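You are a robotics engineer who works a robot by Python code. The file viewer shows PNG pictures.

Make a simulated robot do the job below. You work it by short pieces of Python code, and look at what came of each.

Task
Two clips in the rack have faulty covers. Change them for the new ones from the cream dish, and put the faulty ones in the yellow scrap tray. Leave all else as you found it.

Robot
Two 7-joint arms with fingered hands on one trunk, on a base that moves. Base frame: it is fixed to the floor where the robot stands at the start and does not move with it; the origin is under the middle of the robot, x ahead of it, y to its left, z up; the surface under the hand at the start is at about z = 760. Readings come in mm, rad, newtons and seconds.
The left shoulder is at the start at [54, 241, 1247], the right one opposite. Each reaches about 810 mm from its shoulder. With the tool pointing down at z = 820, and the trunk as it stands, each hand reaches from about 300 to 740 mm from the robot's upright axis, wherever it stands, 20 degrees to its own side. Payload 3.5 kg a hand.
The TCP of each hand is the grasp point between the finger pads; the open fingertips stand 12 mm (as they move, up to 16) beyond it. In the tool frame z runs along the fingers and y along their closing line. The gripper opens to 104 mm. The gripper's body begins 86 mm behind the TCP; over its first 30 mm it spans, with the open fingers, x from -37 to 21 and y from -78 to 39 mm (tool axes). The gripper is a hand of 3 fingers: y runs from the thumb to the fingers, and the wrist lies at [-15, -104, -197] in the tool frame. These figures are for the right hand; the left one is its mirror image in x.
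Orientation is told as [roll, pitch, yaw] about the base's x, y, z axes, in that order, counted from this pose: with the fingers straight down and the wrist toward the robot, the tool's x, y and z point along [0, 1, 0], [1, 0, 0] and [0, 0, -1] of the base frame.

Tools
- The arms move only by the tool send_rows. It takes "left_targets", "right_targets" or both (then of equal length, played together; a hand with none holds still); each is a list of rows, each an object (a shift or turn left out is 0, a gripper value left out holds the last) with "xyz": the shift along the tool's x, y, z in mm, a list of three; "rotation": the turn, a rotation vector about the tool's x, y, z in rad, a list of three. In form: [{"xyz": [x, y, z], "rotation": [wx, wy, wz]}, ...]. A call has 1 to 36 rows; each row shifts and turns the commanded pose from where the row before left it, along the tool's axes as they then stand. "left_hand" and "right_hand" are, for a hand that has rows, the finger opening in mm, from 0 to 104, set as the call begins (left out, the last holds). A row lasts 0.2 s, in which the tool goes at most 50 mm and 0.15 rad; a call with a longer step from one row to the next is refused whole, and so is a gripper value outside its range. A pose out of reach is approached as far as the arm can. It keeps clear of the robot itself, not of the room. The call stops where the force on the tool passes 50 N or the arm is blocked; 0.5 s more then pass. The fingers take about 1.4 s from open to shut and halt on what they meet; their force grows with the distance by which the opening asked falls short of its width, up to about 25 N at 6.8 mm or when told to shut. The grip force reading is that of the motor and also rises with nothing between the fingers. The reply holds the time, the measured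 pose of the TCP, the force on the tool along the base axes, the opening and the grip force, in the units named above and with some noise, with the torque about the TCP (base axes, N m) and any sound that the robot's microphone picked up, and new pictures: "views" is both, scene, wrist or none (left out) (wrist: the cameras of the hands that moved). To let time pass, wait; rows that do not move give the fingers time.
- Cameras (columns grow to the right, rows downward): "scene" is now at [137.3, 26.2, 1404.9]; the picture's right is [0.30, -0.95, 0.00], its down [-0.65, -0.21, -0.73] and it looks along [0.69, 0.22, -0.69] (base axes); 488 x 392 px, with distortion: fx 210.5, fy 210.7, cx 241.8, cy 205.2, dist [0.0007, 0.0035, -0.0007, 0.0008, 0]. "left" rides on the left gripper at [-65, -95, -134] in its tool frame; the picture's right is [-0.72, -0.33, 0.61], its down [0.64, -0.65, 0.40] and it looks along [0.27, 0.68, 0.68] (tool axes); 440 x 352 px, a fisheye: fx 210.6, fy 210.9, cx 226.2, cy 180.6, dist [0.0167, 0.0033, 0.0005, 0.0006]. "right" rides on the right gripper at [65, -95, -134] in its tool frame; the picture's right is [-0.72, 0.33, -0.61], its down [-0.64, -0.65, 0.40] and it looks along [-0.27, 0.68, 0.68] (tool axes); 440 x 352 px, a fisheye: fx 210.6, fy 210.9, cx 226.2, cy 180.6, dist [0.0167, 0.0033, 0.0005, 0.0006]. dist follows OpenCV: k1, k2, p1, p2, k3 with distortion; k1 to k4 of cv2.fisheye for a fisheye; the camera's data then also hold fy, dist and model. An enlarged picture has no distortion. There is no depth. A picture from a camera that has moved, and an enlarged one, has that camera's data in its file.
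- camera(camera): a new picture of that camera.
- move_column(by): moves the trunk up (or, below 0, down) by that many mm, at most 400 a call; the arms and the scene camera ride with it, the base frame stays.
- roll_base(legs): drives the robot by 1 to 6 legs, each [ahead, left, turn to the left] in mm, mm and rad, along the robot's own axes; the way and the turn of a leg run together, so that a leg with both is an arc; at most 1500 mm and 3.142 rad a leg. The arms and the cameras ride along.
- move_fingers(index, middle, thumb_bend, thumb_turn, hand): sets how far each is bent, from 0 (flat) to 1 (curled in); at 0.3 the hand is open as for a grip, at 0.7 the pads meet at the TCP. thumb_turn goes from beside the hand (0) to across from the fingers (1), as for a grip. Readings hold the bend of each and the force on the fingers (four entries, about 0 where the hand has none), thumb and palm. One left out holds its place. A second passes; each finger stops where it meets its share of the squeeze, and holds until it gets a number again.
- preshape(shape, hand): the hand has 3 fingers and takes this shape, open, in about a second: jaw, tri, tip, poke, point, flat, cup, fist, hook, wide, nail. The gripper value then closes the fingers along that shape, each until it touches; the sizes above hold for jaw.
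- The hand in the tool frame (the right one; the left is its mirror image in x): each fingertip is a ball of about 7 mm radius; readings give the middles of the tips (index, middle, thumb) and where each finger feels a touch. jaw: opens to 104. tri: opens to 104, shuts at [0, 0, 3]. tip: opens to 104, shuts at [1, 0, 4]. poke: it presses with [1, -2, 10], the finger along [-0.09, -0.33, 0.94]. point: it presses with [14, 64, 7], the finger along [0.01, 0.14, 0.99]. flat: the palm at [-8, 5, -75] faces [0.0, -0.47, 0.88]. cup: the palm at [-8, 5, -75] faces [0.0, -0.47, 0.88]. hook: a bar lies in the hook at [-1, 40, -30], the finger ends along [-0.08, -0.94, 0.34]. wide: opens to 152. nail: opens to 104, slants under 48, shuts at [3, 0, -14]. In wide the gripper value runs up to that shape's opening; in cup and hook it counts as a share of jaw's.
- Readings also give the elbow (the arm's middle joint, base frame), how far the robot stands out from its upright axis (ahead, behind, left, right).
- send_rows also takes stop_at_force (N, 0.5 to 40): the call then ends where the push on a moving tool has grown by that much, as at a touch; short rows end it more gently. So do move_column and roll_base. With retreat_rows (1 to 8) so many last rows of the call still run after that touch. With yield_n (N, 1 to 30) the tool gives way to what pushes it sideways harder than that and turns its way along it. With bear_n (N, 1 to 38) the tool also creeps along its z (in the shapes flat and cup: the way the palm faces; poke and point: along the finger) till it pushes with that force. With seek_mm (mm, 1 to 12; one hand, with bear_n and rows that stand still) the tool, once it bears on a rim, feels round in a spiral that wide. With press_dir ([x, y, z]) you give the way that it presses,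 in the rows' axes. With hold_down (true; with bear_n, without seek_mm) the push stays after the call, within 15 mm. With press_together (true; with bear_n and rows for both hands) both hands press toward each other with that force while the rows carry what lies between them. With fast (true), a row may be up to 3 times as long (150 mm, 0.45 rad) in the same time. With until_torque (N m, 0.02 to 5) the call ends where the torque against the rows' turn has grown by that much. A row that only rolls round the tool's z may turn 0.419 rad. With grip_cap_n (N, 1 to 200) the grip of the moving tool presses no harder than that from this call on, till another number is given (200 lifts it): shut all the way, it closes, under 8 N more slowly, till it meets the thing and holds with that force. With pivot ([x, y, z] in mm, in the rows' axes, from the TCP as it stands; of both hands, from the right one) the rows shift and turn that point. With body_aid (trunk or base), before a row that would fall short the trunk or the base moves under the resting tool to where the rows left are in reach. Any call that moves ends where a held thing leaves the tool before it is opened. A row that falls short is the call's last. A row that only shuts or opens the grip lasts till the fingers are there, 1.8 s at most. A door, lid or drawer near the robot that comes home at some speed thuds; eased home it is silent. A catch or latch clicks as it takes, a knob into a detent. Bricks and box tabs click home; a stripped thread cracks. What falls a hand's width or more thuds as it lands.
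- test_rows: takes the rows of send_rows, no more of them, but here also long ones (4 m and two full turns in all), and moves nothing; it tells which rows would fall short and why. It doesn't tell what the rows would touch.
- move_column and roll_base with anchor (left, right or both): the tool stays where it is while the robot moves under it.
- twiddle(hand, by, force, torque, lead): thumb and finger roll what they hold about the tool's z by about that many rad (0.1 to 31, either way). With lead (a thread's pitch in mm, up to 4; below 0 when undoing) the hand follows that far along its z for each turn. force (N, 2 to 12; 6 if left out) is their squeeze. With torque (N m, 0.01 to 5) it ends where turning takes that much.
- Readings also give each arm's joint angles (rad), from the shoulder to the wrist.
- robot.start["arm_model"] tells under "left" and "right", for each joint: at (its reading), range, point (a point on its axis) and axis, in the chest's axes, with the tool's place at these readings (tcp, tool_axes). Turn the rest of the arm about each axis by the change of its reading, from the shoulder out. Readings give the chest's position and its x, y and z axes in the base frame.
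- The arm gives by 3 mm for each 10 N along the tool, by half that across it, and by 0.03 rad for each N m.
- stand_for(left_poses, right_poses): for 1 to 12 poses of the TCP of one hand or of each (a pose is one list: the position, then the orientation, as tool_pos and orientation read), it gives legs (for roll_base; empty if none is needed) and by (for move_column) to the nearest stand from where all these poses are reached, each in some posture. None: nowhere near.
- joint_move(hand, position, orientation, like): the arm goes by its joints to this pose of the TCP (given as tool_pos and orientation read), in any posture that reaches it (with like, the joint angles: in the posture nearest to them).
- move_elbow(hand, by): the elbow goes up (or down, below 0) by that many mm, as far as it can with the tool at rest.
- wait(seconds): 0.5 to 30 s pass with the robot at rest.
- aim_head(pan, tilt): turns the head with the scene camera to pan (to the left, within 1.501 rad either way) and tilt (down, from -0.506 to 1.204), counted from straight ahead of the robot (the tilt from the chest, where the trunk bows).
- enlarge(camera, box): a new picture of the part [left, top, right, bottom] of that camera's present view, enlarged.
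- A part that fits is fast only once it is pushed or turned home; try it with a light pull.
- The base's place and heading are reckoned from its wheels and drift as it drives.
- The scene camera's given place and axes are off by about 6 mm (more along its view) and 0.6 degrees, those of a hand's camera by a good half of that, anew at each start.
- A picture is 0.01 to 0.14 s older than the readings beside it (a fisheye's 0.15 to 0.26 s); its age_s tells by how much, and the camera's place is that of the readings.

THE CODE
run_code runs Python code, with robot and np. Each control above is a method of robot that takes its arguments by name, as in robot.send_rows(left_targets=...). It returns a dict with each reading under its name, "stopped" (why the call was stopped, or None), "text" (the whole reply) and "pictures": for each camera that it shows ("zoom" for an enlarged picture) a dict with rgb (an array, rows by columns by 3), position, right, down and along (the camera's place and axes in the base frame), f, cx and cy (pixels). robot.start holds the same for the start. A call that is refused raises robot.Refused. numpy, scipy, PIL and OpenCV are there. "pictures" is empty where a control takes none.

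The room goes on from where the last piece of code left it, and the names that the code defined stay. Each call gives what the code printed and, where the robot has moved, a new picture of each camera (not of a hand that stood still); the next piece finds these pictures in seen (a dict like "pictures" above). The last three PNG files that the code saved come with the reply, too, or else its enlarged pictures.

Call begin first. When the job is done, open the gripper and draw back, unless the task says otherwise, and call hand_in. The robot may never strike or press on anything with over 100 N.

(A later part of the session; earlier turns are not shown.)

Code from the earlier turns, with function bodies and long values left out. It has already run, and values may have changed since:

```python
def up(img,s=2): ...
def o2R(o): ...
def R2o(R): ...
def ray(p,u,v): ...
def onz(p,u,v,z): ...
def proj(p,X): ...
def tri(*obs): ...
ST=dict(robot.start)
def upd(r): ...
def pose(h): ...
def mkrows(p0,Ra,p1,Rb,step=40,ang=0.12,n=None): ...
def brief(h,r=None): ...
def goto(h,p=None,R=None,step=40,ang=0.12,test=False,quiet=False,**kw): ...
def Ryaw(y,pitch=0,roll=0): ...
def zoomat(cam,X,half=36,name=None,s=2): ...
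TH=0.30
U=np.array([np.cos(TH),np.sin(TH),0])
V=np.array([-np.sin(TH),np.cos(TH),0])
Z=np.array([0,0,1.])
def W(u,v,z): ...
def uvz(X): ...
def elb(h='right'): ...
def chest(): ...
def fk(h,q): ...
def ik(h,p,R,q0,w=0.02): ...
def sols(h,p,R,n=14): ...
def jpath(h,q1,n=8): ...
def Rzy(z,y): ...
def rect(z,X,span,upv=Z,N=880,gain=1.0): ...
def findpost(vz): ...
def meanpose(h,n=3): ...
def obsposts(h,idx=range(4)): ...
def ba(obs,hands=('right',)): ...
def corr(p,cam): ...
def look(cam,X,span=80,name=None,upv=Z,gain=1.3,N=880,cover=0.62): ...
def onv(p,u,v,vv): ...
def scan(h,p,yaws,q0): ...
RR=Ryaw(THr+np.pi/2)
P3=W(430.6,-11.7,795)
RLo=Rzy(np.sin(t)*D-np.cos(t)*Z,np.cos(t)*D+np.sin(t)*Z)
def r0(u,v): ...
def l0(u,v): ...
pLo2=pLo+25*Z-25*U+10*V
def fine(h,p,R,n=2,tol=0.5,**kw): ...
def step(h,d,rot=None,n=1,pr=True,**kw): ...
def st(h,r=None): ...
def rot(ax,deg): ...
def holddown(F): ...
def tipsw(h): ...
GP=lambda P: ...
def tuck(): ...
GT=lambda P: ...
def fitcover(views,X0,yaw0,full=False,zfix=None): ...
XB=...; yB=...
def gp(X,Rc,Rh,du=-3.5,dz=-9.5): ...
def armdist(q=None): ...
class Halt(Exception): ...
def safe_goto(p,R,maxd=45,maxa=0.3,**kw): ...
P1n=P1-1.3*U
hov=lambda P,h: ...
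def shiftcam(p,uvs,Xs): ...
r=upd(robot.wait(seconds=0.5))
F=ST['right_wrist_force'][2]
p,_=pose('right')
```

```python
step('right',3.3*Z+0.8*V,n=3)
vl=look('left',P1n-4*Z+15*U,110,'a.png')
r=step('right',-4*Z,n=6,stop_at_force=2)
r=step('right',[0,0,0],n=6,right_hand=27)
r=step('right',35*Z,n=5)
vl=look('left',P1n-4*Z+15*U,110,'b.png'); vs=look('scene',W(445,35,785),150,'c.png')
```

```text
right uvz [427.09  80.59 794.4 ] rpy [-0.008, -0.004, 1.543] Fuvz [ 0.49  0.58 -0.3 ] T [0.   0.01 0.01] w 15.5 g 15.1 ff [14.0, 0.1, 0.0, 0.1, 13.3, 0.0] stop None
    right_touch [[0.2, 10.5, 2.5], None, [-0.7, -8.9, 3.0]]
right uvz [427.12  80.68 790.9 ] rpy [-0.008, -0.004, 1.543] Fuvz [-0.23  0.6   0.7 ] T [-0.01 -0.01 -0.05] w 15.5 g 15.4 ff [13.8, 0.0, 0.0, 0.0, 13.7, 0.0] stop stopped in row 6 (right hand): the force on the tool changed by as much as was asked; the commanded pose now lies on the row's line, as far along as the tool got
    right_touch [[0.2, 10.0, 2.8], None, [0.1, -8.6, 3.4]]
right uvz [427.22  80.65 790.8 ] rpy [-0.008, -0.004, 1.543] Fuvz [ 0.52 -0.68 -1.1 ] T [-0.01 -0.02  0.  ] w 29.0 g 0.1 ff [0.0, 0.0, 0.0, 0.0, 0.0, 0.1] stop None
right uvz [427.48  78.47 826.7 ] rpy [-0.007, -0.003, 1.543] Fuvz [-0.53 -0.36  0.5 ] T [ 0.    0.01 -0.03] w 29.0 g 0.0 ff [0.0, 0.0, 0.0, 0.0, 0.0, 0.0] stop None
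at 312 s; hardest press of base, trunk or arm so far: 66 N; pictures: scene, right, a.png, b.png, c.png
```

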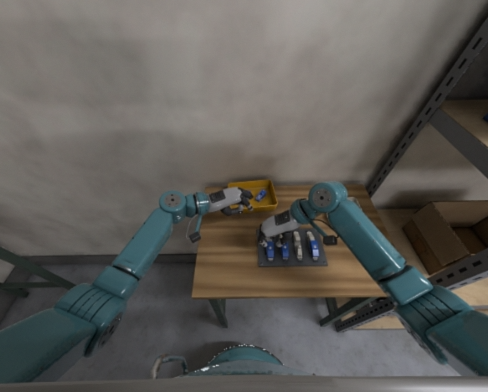

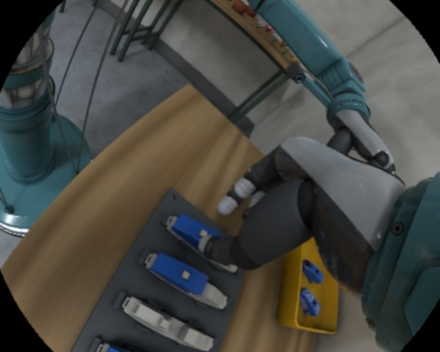

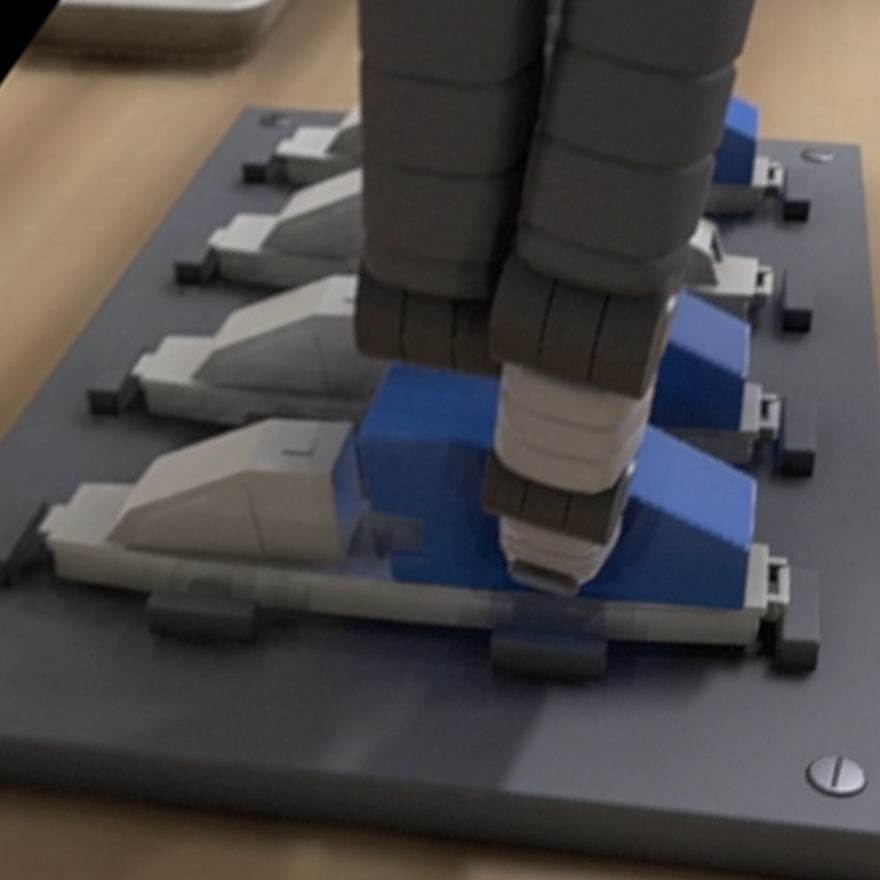

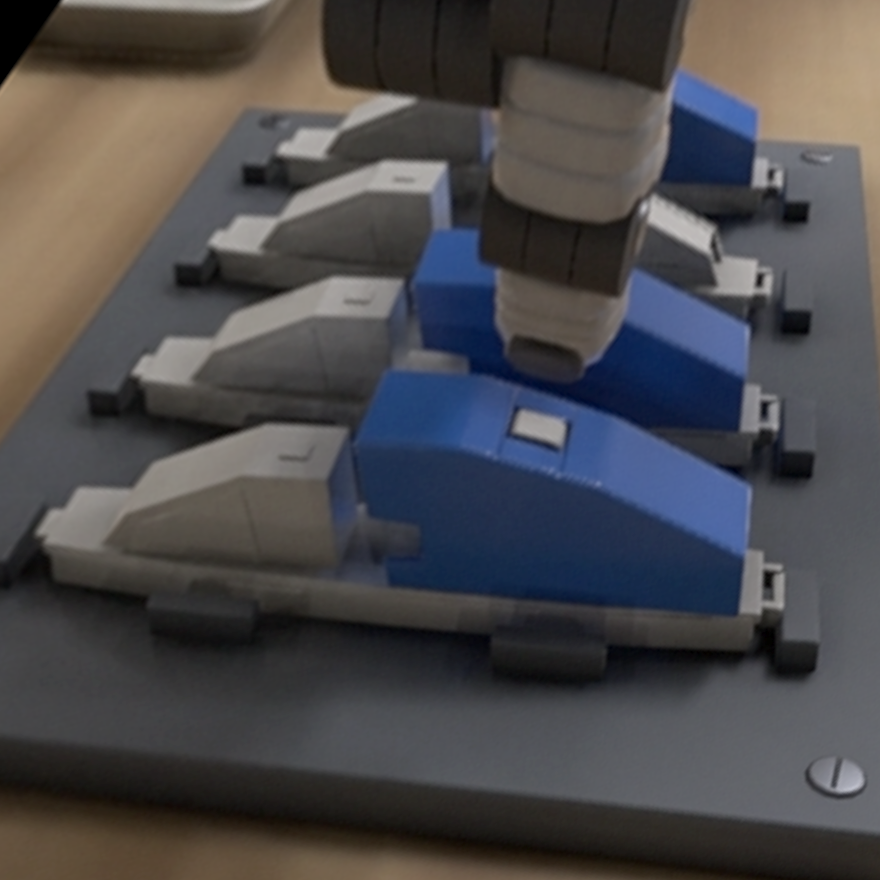

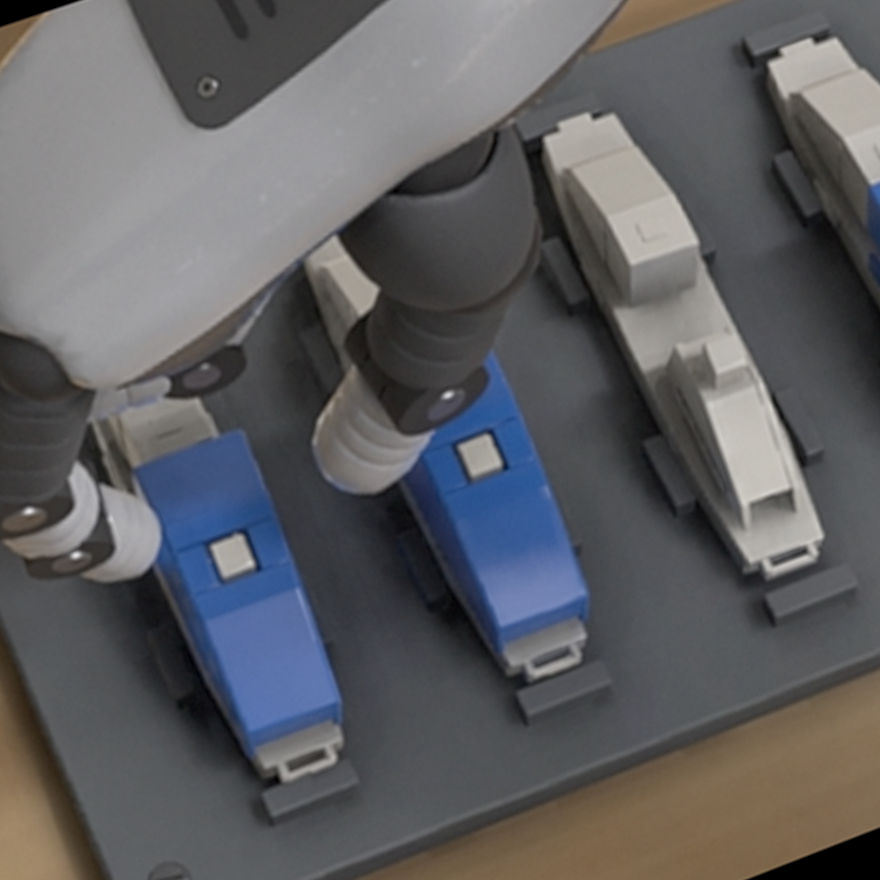

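```python
RK=Ryaw(TH-0.15)
safe_goto(W(480,-60,850),Ryaw(TH+0.5))
safe_goto(W(590,-240,840),RK)
upd(robot.preshape(shape='poke',hand='right')); print(ST['right_fingertips'])
v1=look('right',XB-5*Z,80,'a.png',upv=U)
```

```text
right uvz [478.69 -62.24 851.2 ] rpy [-0.002, 0.0, 0.502] Fuvz [-0.16  0.15 -0.8 ] T [ 0.01 -0.01  0.  ] w 29.0 g 0.1 ff [0.0, 0.0, 0.1, 0.0, 0.0, 0.0] stop None
   min dist to post 237 q [0.304, 0.407, -0.182, 1.85, 0.6, -1.318, -0.211]
right uvz [ 590.08 -239.16  841.1 ] rpy [-0.001, -0.002, -0.152] Fuvz [-0.13 -0.07 -0.1 ] T [ 0.   -0.03  0.01] w 29.0 g 0.1 ff [0.1, 0.0, 0.0, 0.1, 0.0, 0.0] stop None
   min dist to post 169 q [0.607, 0.414, -0.019, 1.243, 0.361, -1.117, 0.024]
[[1.7, 2.8, 3.8], [-9.0, -2.3, -41.7], [10.9, 1.1, -38.3]]
at 322 s; hardest press of base, trunk or arm so far: 66 N; pictures: scene, right, a.png
```

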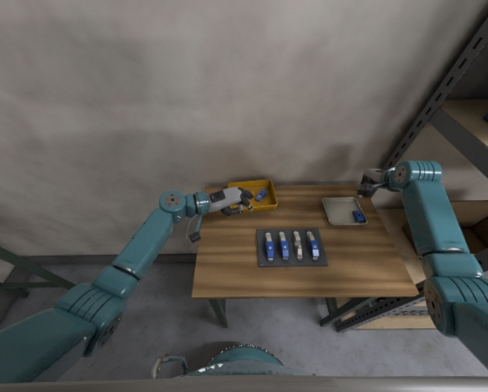

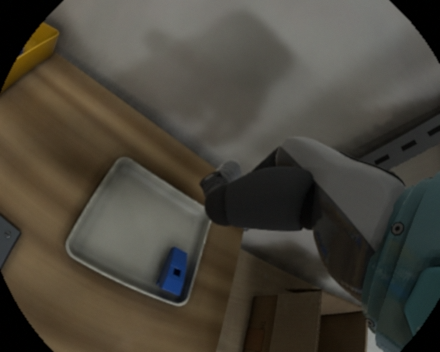

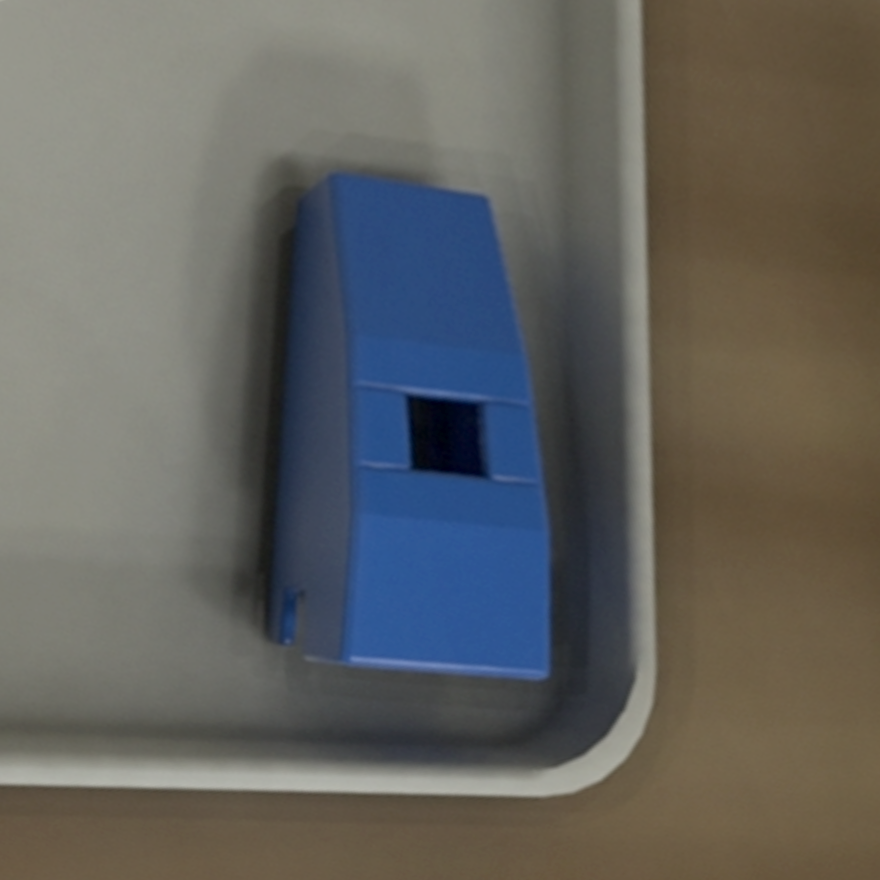

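```python
XB,RB,yB=fitcover([(v1,dict(FR=(343,660),FL=(550,681),RR=(331,172),RL=(489,196),H=(448,434),NR=(305,659),FRb=(278,642)))],XB,yB,zfix=784.9)
print('rim inner',uvz(onz(v1,622,430,778.5)))
TIPR=np.array(ST['right_fingertips'][0])
ub=uvz(XB)
C=W(ub[0]+2.5,ub[1]-9.2-9.0,789)
safe_goto(C+20*Z-RK@TIPR,RK)
fine('right',C-RK@TIPR,RK,n=1); print(tipsw('right'),uvz(C))
s=look('scene',C-5*Z,90,'a.png'); v2=look('right',XB,90,'b.png'); l=look('left',C-5*Z,110,'c.png')
```

```text
cover at [ 551.01 -241.49  784.83] yaw rel deg 178.7  rms 0.53
rim inner [ 554.16 -261.71  778.5 ]
right uvz [ 549.01 -260.27  812.2 ] rpy [-0.002, 0.003, -0.151] Fuvz [-0.29  0.09  0.3 ] T [ 0.02 -0.01  0.  ] w 0.0 g 0.1 ff [0.1, 0.0, 0.0, 0.0, 0.0, 0.1] stop None
   min dist to post 146 q [0.456, 0.459, 0.035, 1.335, 0.415, -1.082, 0.002]
right err uvz [ 2.27 -0.05  1.1 ] rot mrad [ 6.68  4.04 -1.01]
[array([ 554.13, -259.18,  791.11]), array([ 547.28, -269.97,  841.06]), array([ 550.77, -254.78,  834.45])] [ 553.51 -259.69  789.  ]
at 325 s; hardest press of base, trunk or arm so far: 66 N; pictures: scene, right, a.png, b.png, c.png
```

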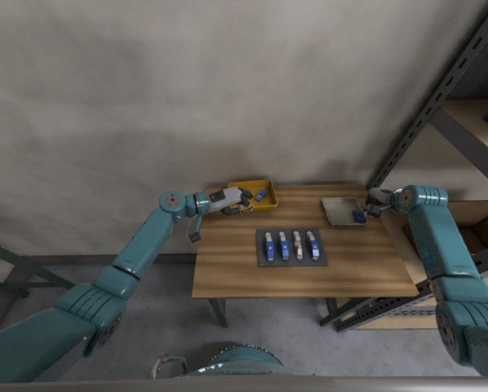

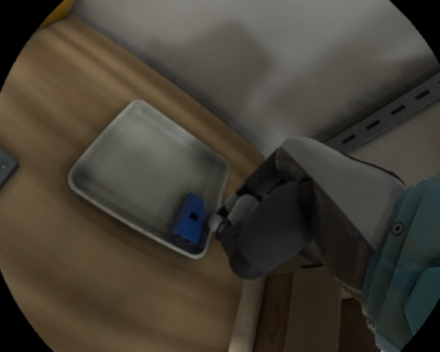

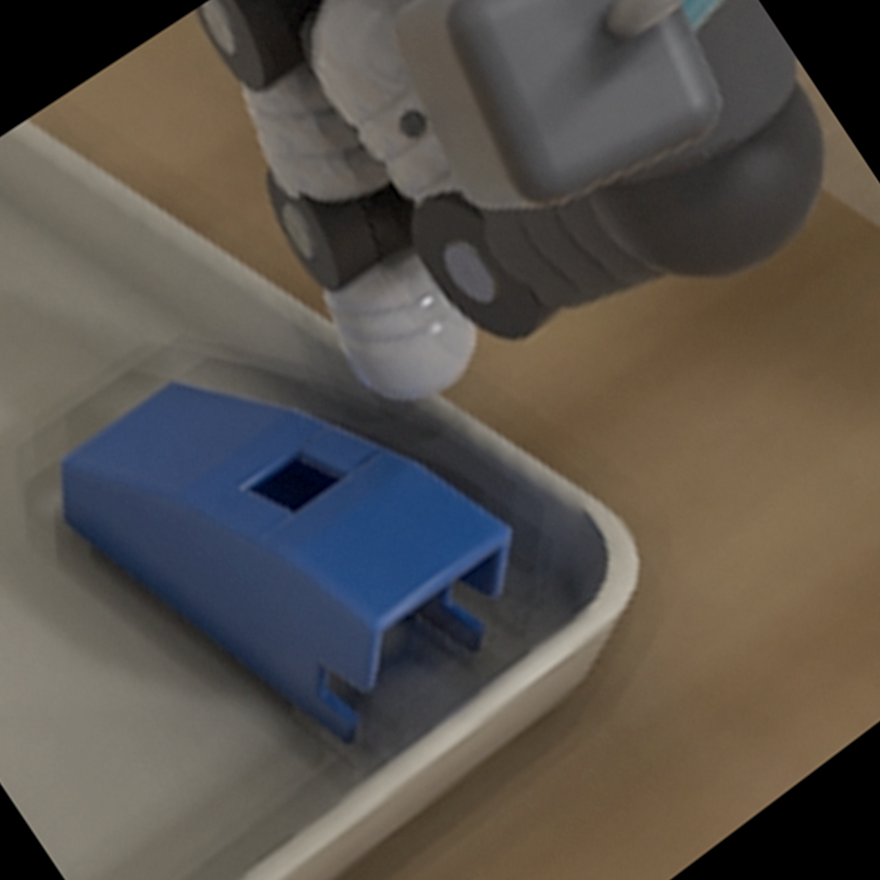

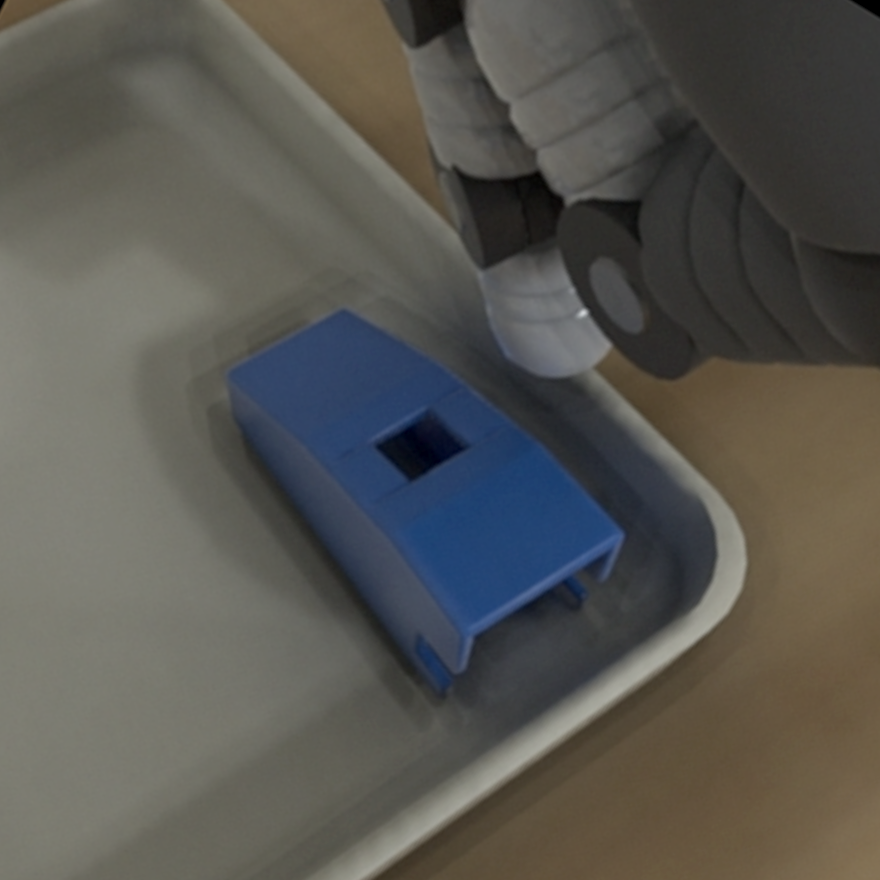

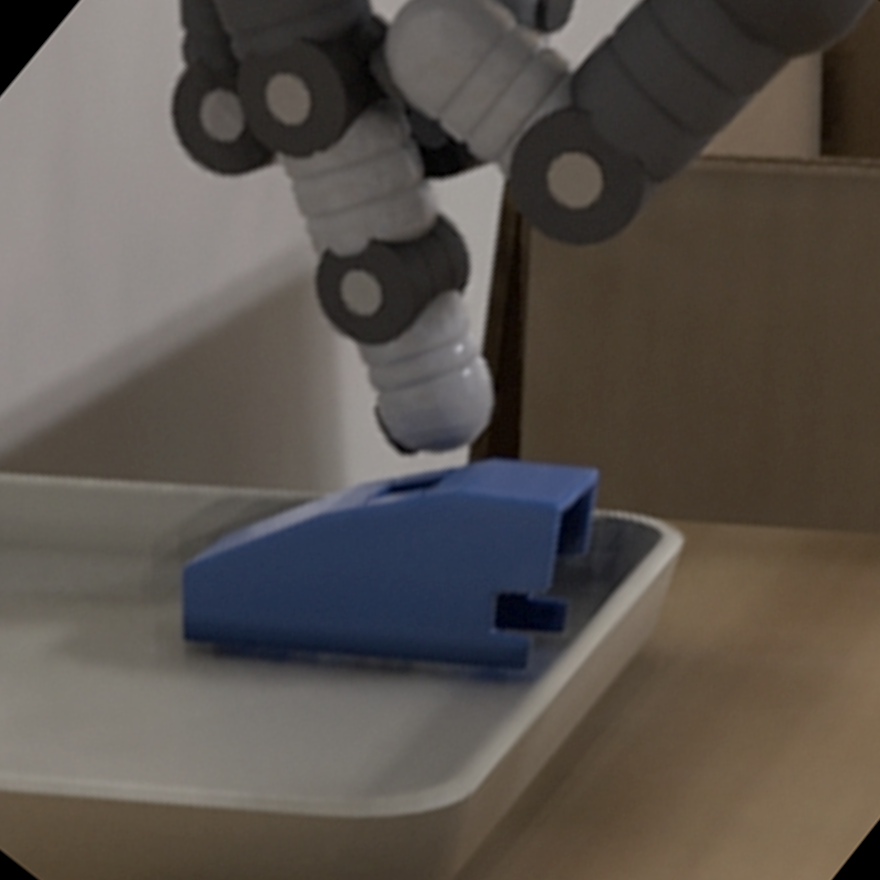

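```python
def path(h,wps,stepmm=1.5,**kw):
    _,R=pose(h);rows=[]
    for d in wps:
        d=np.array(d,float);n=int(max(1,np.ceil(np.linalg.norm(d)/stepmm)))
        rows+=[dict(xyz=[float(v) for v in R.T@d/n])]*n
    r=upd(robot.send_rows(**{h+'_targets':rows},**kw)); st(h,r); return r
r=path('right',[0.9*V-4.6*Z,2.2*V-2.5*Z,2*V-3.5*Z,1.7*V-4*Z,22*V-0.5*Z],stepmm=2,stop_at_force=3); print(tipsw('right'))
step('right',-3*V,n=1); step('right',45*Z,n=4)
safe_goto(W(610,-235,845),RK)
v1=look('right',XB+25*V-5*Z,80,'a.png',upv=U); v2=look('right',W(575,-205,775),150,'b.png',upv=U)
```

```text
right uvz [ 550.65 -230.94  778.6 ] rpy [0.006, 0.005, -0.151] Fuvz [ 0.   0.  -0.3] T [0.   0.   0.01] w 0.0 g 0.0 ff [0.1, 0.0, 0.0, 0.0, 0.0, 0.0] stop None
[array([ 552.02, -229.11,  775.81]), array([ 545.17, -239.9 ,  825.76]), array([ 548.66, -224.72,  819.15])]
right uvz [ 551.84 -234.87  777.9 ] rpy [0.006, 0.005, -0.151] Fuvz [-0.35 -0.1   0.1 ] T [ 0.04  0.02 -0.01] w 0.0 g 0.1 ff [0.0, 0.0, 0.0, 0.1, 0.0, 0.0] stop None
right uvz [ 550.55 -232.27  823.1 ] rpy [0.006, 0.003, -0.151] Fuvz [ 0.73 -0.02 -0.3 ] T [0.02 0.03 0.01] w 0.0 g 0.1 ff [0.0, 0.0, 0.0, 0.0, 0.0, 0.0] stop None
right uvz [ 608.5  -235.44  843.8 ] rpy [0.0, 0.0, -0.15] Fuvz [ 0.74 -0.65 -0.1 ] T [-0.02 -0.02 -0.02] w 0.0 g 0.0 ff [0.1, 0.1, 0.0, 0.1, 0.0, 0.0] stop None
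   min dist to post 170 q [0.684, 0.393, -0.045, 1.148, 0.344, -1.096, 0.017]
at 333 s; hardest press of base, trunk or arm so far: 66 N; pictures: scene, right, a.png, b.png
```

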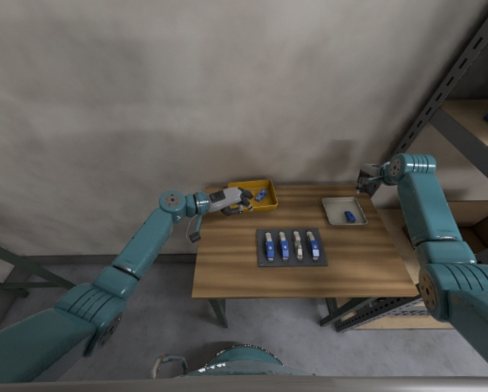

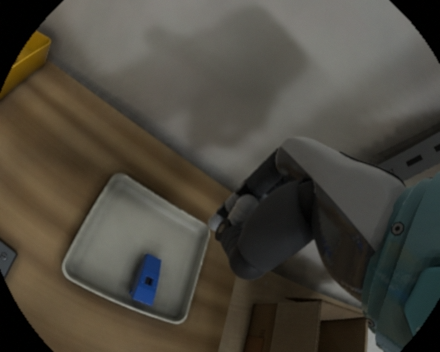

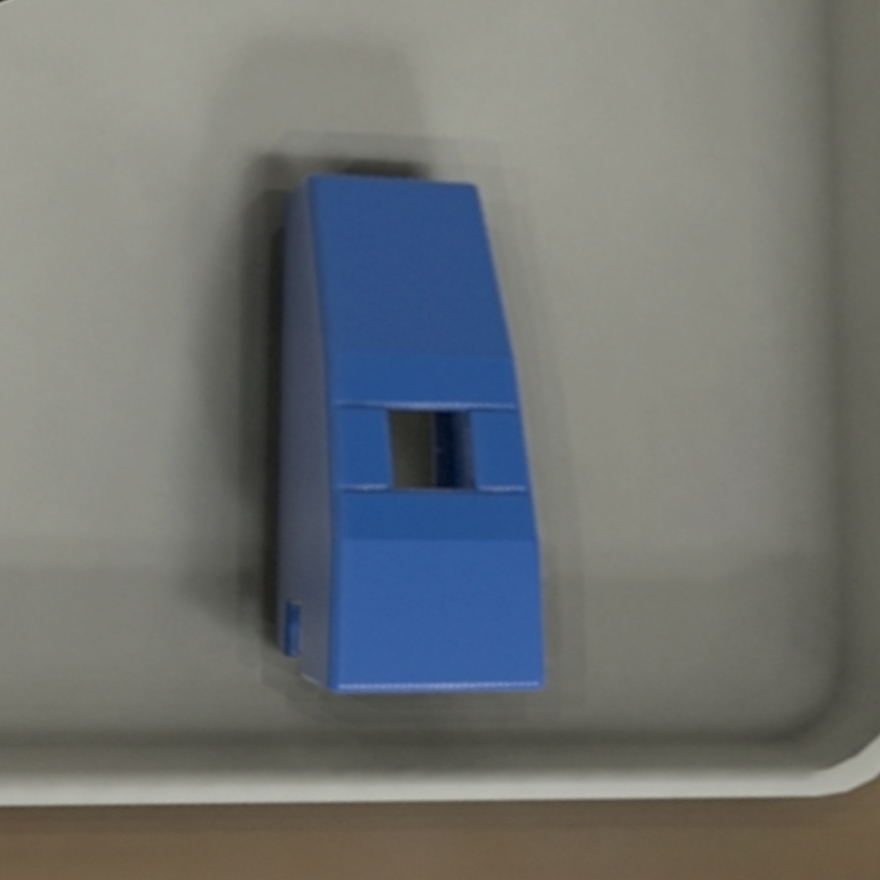

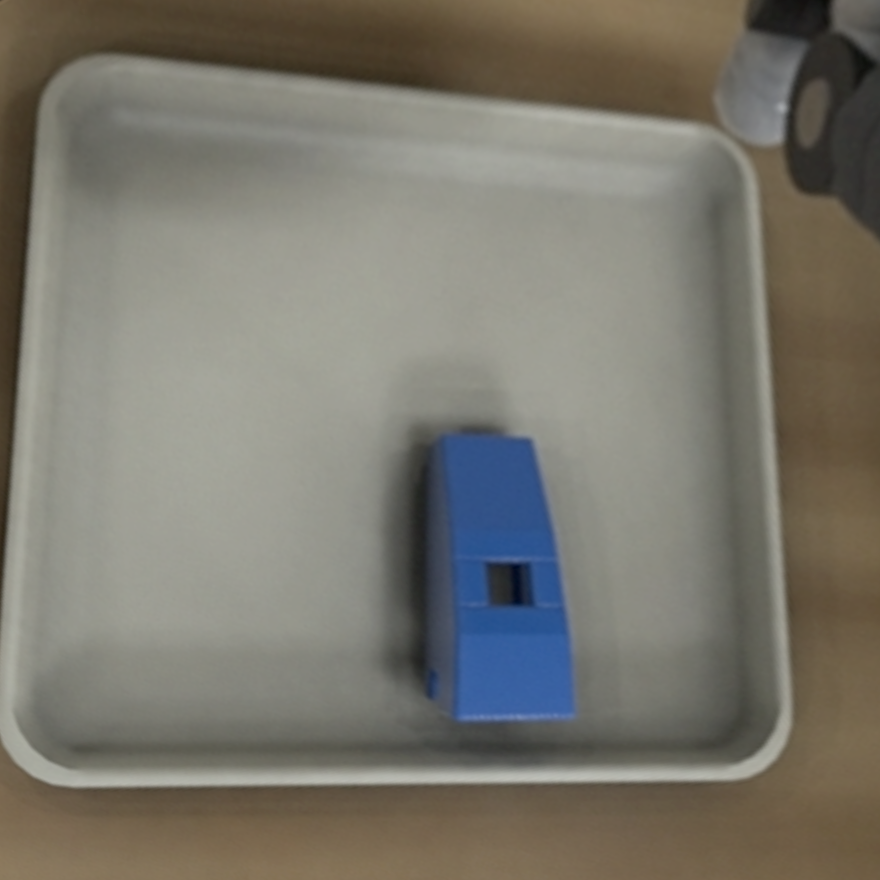

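```python
XB,RB,yB=fitcover([(v1,dict(FR=(332,692),FL=(545,690),RR=(308,174),RL=(477,184),H=(432,449),NR=(303,678)))],XB+25*V,yB,zfix=784.9)
RhB=Ryaw(yB+np.pi/2-2*np.pi)
tg=gp(XB,RB,RhB,dz=-8.5)
scan('right',tg,[0,-45,np.degrees(yB-TH)-270],ST['right_joint angles'])
upd(robot.preshape(shape='tip',hand='right')); step('right',[0,0,0],n=6,right_hand=31,pr=False)
safe_goto(tg+50*Z,RhB)
safe_goto(tg+27*Z,RhB)
v2=look('right',XB-5*Z,80,'a.png')
```

```text
cover at [ 549.61 -214.36  784.89] yaw rel deg 181.2  rms 0.24
  yaw 0 err 0.000 elbow [ 172. -193.  987.] q [ 0.45  0.41 -0.04  1.27  0.47 -0.99 -0.11]
  yaw -45 err 0.000 elbow [ 190. -125.  973.] q [ 0.49  0.17  0.02  1.29 -0.28 -1.2   0.76]
  yaw -88.79648169455271 err 0.000 elbow [ 260.  -92. 1018.] q [ 0.77  0.06  0.02  0.86 -0.61 -1.48  1.53]
right uvz [ 552.55 -213.63  828.7 ] rpy [-0.002, -0.004, -1.548] Fuvz [-0.63 -0.33 -0.1 ] T [ 0.01 -0.01  0.  ] w 33.7 g 0.0 ff [0.0, 0.0, 0.0, 0.0, 0.1, 0.0] stop None
   min dist to post 202 q [0.756, 0.147, -0.141, 1.066, -0.45, -1.686, 1.503]
right uvz [ 554.82 -213.39  808.4 ] rpy [-0.003, -0.002, -1.546] Fuvz [ 0.42 -0.34  0.3 ] T [-0.03  0.01 -0.01] w 33.7 g 0.0 ff [0.1, 0.0, 0.1, 0.0, 0.1, 0.1] stop None
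   min dist to post 276 q [0.761, 0.14, -0.14, 0.983, -0.452, -1.616, 1.538]
at 342 s; hardest press of base, trunk or arm so far: 66 N; pictures: scene, right, a.png
```

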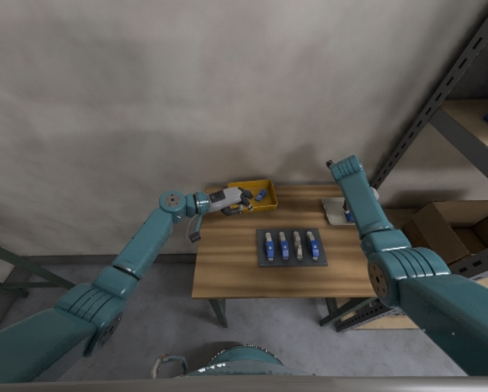

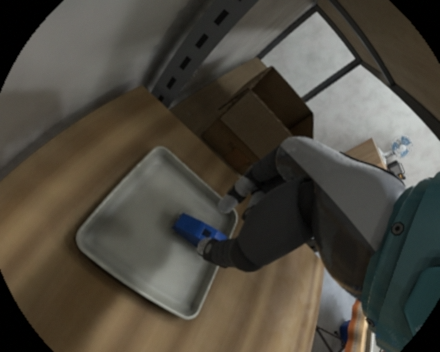

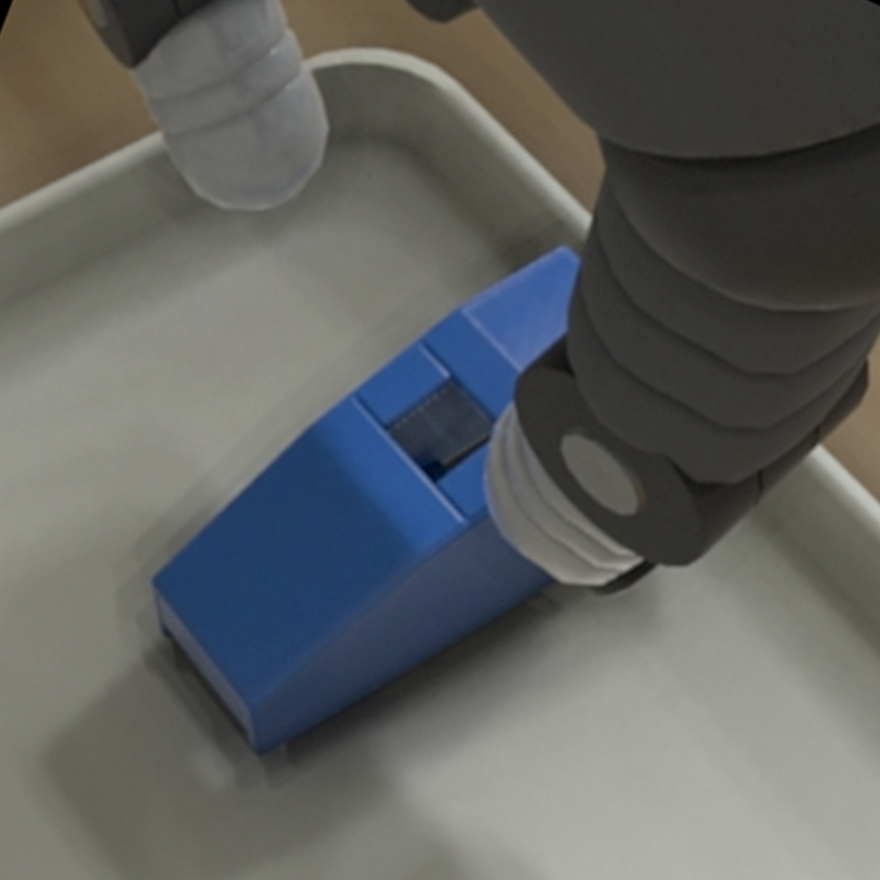

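```python
XB,RB,yB=fitcover([(v2,dict(FL=(566,243),RL=(152,581),RR=(251,708),RRb=(259,756),H=(443,428),bRL=(353,394),bFL=(419,340),bRR=(468,526)))],XB,yB,zfix=784.9)
RhB=Ryaw(yB+np.pi/2-2*np.pi)
tg=gp(XB,RB,RhB,dz=-8.5)
goto('right',tg+14*Z,RhB,step=8,quiet=True,stop_at_force=3); st('right')
p,_=pose('right'); step('right',(tg-p)*[0.5,0.5,1],n=5,stop_at_force=3); print(tipsw('right'),uvz(tg))
r=step('right',[0,0,0],n=8,right_hand=0,grip_cap_n=16)
step('right',12*Z,n=3); step('right',40*Z,n=3)
p,R=pose('right'); v2=look('right',p-3*Z,70,'a.png')
```

```text
cover at [ 550.51 -212.34  784.89] yaw rel deg 180.9  rms 0.25
right uvz [ 552.61 -213.44  792.7 ] rpy [-0.002, 0.006, -1.555] Fuvz [-0.65 -0.43  0.  ] T [ 0.03 -0.02  0.04] w 33.7 g 0.0 ff [0.0, 0.0, 0.0, 0.1, 0.0, 0.1] stop None
right uvz [ 552.31 -214.39  780.5 ] rpy [-0.003, 0.006, -1.552] Fuvz [-1.01 -0.21 -0.2 ] T [ 0.03 -0.01 -0.01] w 33.7 g 0.0 ff [0.0, 0.1, 0.0, 0.1, 0.2, 0.0] stop None
[array([ 553.43, -237.15,  776.36]), array([ 542.98, -210.55,  827.75]), array([ 552.47, -191.37,  777.94])] [ 554.22 -212.78  780.09]
right uvz [ 552.34 -214.3   780.6 ] rpy [-0.003, 0.006, -1.552] Fuvz [ 0.18  0.26 -0.7 ] T [ 0.02 -0.04  0.  ] w 17.2 g 16.0 ff [14.1, 0.0, 0.0, 0.0, 14.1, 0.0] stop None
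    right_touch [[0.3, 10.2, 3.1], None, [-0.2, -8.1, 1.4]]
right uvz [ 552.68 -213.88  791.3 ] rpy [-0.003, 0.006, -1.552] Fuvz [-0.42  0.34  0.  ] T [-0.02  0.02 -0.01] w 17.2 g 16.4 ff [14.1, 0.0, 0.1, 0.1, 14.0, 0.2] stop None
    right_touch [[-0.8, 9.8, 3.5], None, [-0.2, -8.0, 1.8]]
right uvz [ 554.19 -213.4   832.2 ] rpy [-0.001, 0.006, -1.552] Fuvz [-0.38  0.12 -0.1 ] T [0.03 0.01 0.01] w 17.2 g 15.9 ff [14.1, 0.0, 0.0, 0.0, 14.1, 0.0] stop None
    right_touch [[-0.6, 10.4, 2.9], None, [-0.5, -6.6, 2.2]]
at 350 s; hardest press of base, trunk or arm so far: 66 N; pictures: scene, right, a.png
```

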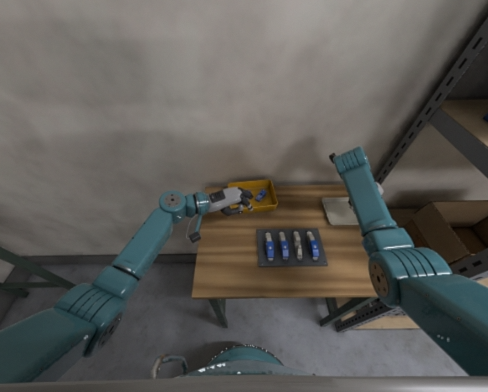

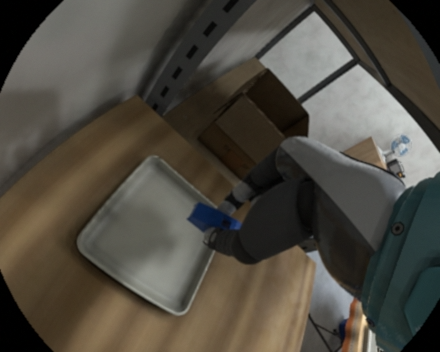

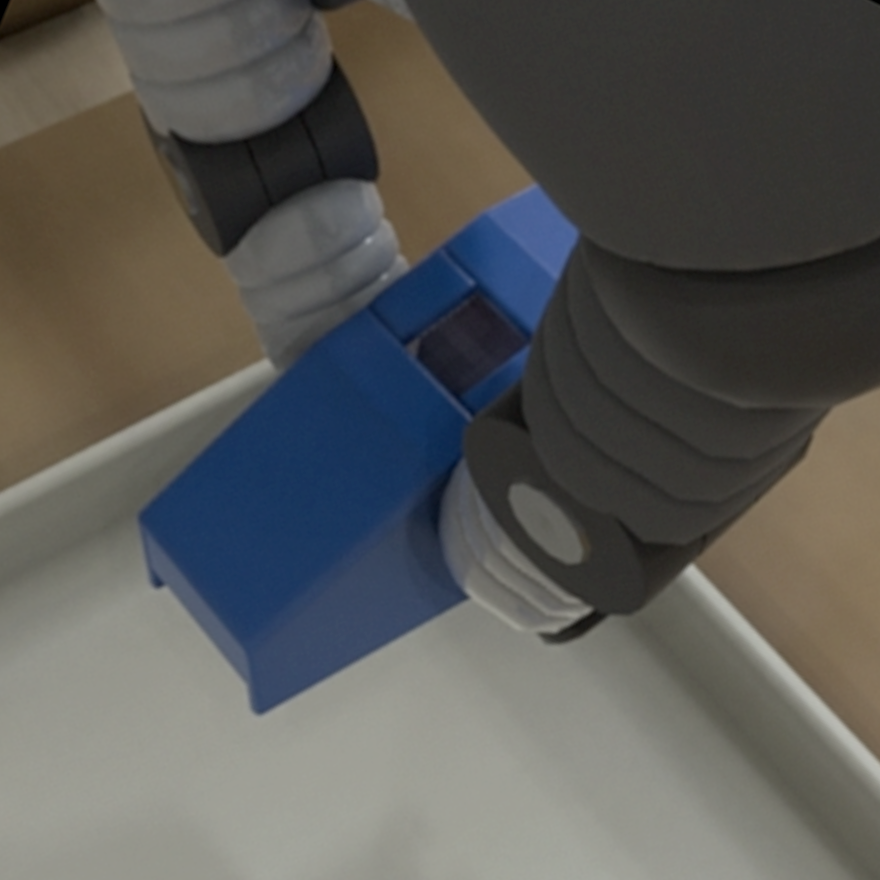

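```python
safe_goto(W(490,-90,850),Ryaw(TH))
P3n=P3+1.3*U
safe_goto(hov(P3n,48)-15*V,RR)
pLo3=pLo2-100*V+5*Z+5*U
r=goto('left',pLo3,RLo,step=20,stop_at_force=5)
fine('right',hov(P3n,31),RR,n=1)
vr=look('right',P3n+8*Z,85,'a.png'); vs=look('scene',P3n+8*Z,85,'b.png'); vl=look('left',P3n+8*Z,85,'c.png')
```

```text
right uvz [490.75 -90.26 849.4 ] rpy [0.006, 0.002, 0.005] Fuvz [-0.91 -0.56 -0.3 ] T [-0.03  0.01 -0.01] w 17.2 g 15.7 ff [14.1, 0.0, 0.1, 0.0, 14.0, 0.0] stop None
   min dist to post 228 q [0.325, 0.515, -0.332, 1.888, 0.321, -1.302, 0.442]
right uvz [429.56 -27.16 839.7 ] rpy [-0.002, 0.004, 1.557] Fuvz [ 1.08 -0.23 -0.1 ] T [0.   0.   0.02] w 17.2 g 15.5 ff [14.0, 0.0, 0.0, 0.0, 13.9, 0.0] stop None
   min dist to post 174 q [0.599, 0.668, -0.628, 1.611, 1.374, -1.349, -1.096]
left pos [494.8, 198.5, 876.0] ori [-0.002, -0.732, -0.956] F [0.3, -0.5, -0.6] T [-0.03, -0.03, -0.02] w 0.0 g 0.0 ff [0.0, 0.0, 0.0, 0.1, 0.0, 0.1] | stop: None
right err uvz [-0.24  2.32 -0.9 ] rot mrad [-3.    0.02  0.2 ]
at 368 s; hardest press of base, trunk or arm so far: 66 N; pictures: scene, right, left, a.png, b.png, c.png
```

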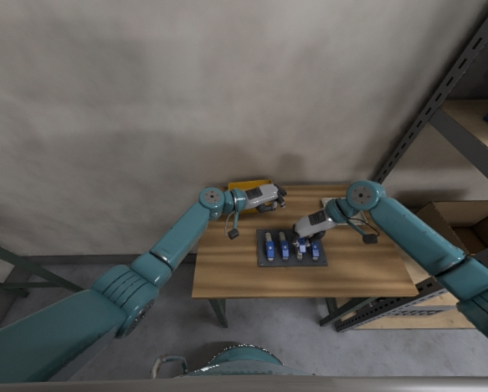

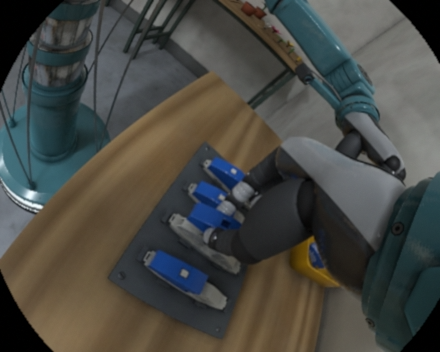

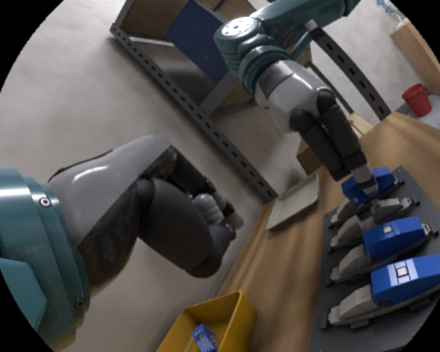

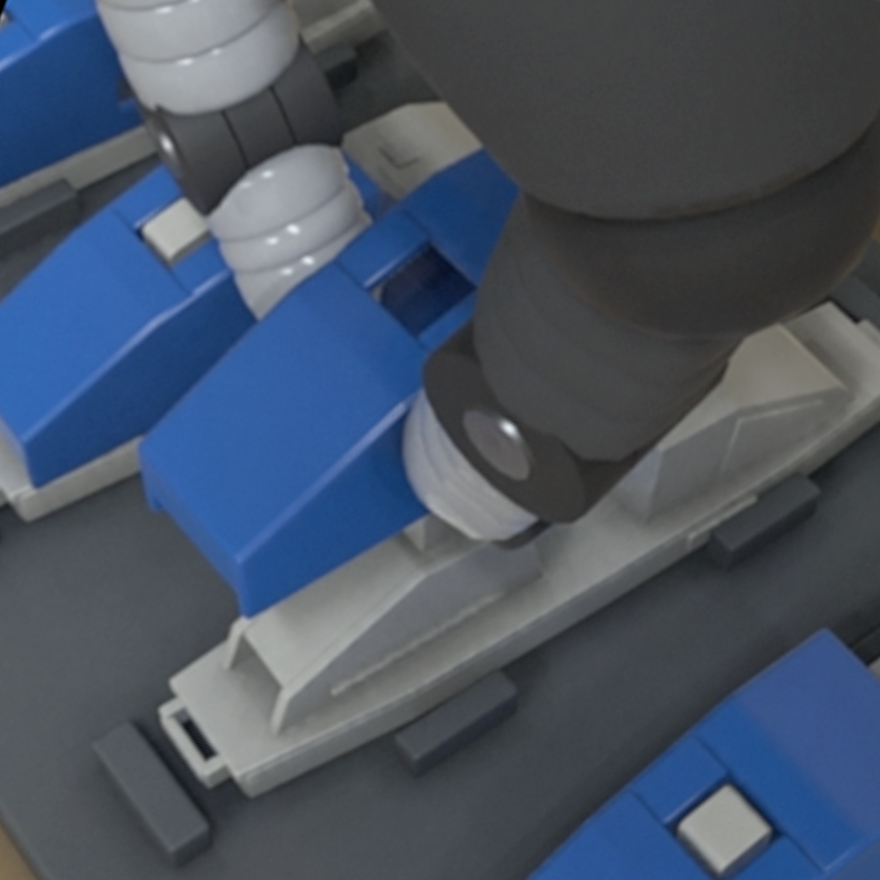

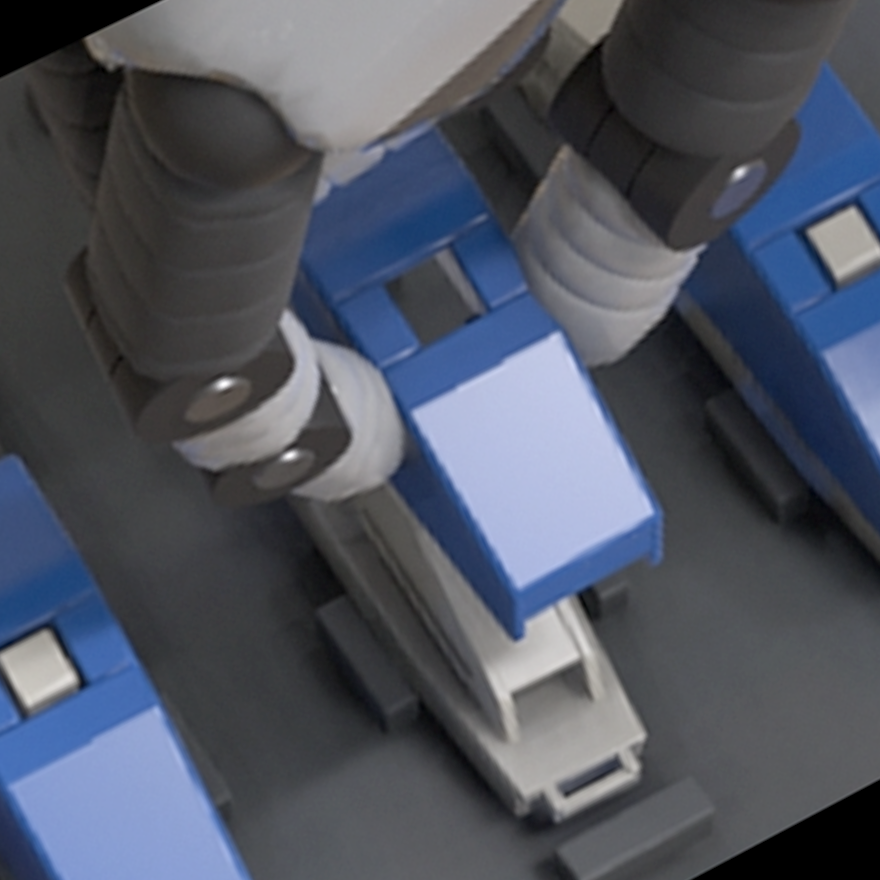

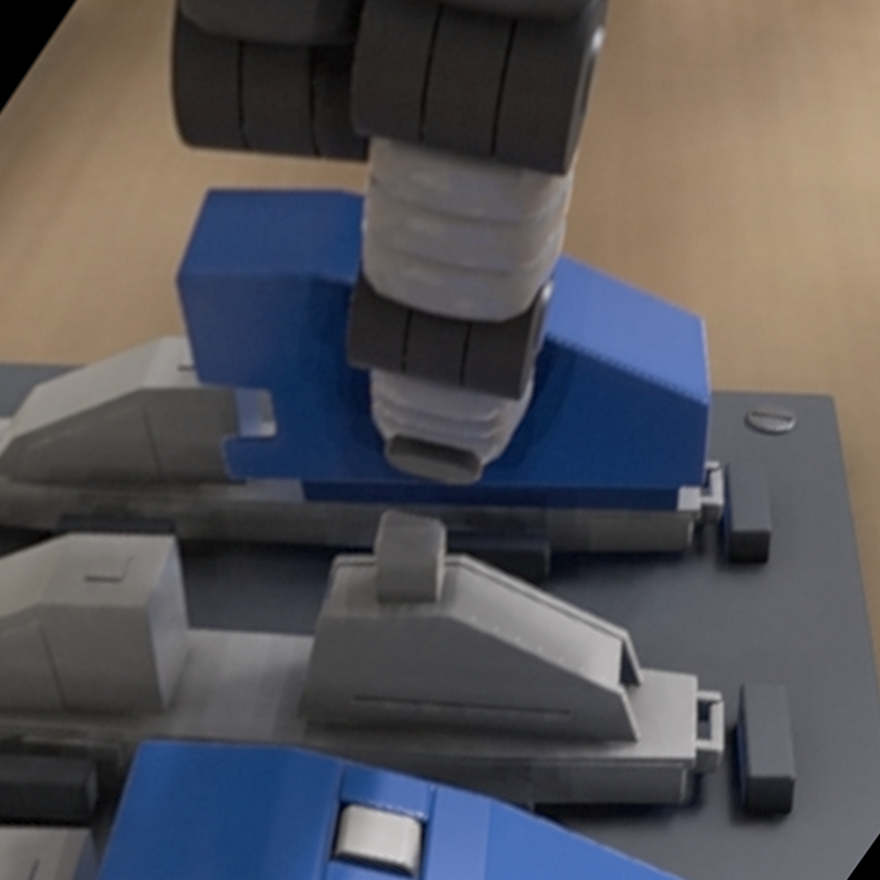

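```python
bl,br=onz(vr,170,682,775.3),onz(vr,242,774,775.3); print('base rear corners',uvz(bl),uvz(br),'mid',uvz((bl+br)/2))
print('post4',uvz(onz(vr,725,826,795)))
vs2=shiftcam(vs,[(524,798),(646,735)],[bl,br]); vl2=shiftcam(vl,[(694,760),(696,674)],[bl,br])
print('post via left',uvz(onv(vl2,412,527,((bl+br)/2)@V)))
views=[(vr,dict(RL=(139,443),RR=(241,561),RRb=(247,620),H=(424,289))),
       (vs2,dict(RL=(514,596),RR=(661,512),RLb=(515,641),RRb=(661,558),H=(437,297),bFL=(335,306),bFR=(490,214))),
       (vl2,dict(FL=(177,277),FR=(207,189),FLb=(230,477),RLb=(703,487),RL=(711,400),RR=(705,316),NL=(198,381)))]
Xc,Rc,yc=fitcover(views,P3n+31*Z,TH,full=True)
p,R=pose('right'); print('tcp',uvz(p),'in hand',R.T@(Xc-p))
print('body side edge',uvz(onz(vr,400,693,775.3)),uvz(onz(vr,680,531,775.3)), 'scene left edge',uvz(onz(vs2,303,500,775.3)),uvz(onz(vs2,420,680,775.3)))
print('wedge rear feet',uvz(onz(vs2,512,741,775.3)),uvz(onz(vs2,599,698,775.3)))
```

```text
base rear corners [403.15  -3.   775.3 ] [403.1  -16.48 775.3 ] mid [403.13  -9.74 775.3 ]
post4 [429.43 -56.45 795.  ]
post via left [431.75  -9.74 796.79]
cover at [430.47  -9.9  826.59] yaw rel deg 2.0 ('roll,pitch deg', array([ 0.99, -1.6 ])) rms 0.88
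tcp [428.16  -9.35 819.7 ] in hand [-2.32 -0.56 -6.89]
body side edge [421.41 -18.65 775.3 ] [458.19 -20.95 775.3 ] scene left edge [443.57  -1.54 775.3 ] [419.82  -0.9  775.3 ]
wedge rear feet [409.27  -5.09 775.3 ] [408.92 -14.95 775.3 ]
at 368 s; hardest press of base, trunk or arm so far: 66 N; pictures: none, as the robot has not moved
```

```python
T3p=W(429.8,-10.15,789.5)
step('right',1.6*U-0.8*V-4*Z,rot=np.radians(-3.2)*Z+np.radians(1.2)*V-np.radians(0.7)*U,n=3,stop_at_force=2.5)
p,_=pose('right'); 
r=step('right',(T3p+18*Z-p)*[0.4,0.4,1],n=5,stop_at_force=2.5)
p,_=pose('right')
if not r['stopped']: r=step('right',(T3p+9.5*Z-p)*[0.35,0.35,1],n=6,stop_at_force=2.5)
vr=look('right',P3n-2*Z,75,'a.png'); vs=look('scene',P3n-2*Z,75,'b.png'); vl=look('left',P3n-2*Z,85,'c.png')
```

```text
right uvz [431.19 -10.39 816.  ] rpy [0.023, 0.009, 1.513] Fuvz [-0.25 -0.13  0.7 ] T [ 0.01 -0.    0.  ] w 17.2 g 15.9 ff [14.1, 0.0, 0.0, 0.0, 14.0, 0.0] stop None
    right_touch [[-0.6, 11.0, 3.0], None, [0.9, -7.9, 3.1]]
right uvz [428.76 -12.15 807.5 ] rpy [0.024, 0.009, 1.513] Fuvz [-0.18 -0.26 -0.2 ] T [ 0.02 -0.03  0.01] w 16.9 g 16.1 ff [13.7, 0.0, 0.1, 0.1, 13.6, 0.0] stop None
    right_touch [[-0.1, 10.1, 3.5], None, [0.1, -8.6, 2.0]]
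right uvz [430.22 -10.82 799.1 ] rpy [0.023, 0.009, 1.513] Fuvz [-0.2  -0.98  0.7 ] T [ 0.   -0.02 -0.01] w 16.9 g 15.8 ff [13.6, 0.1, 0.1, 0.0, 13.6, 0.0] stop None
    right_touch [[0.5, 10.0, 3.6], None, [0.0, -8.2, 2.2]]
at 371 s; hardest press of base, trunk or arm so far: 66 N; pictures: scene, right, a.png, b.png, c.png
```

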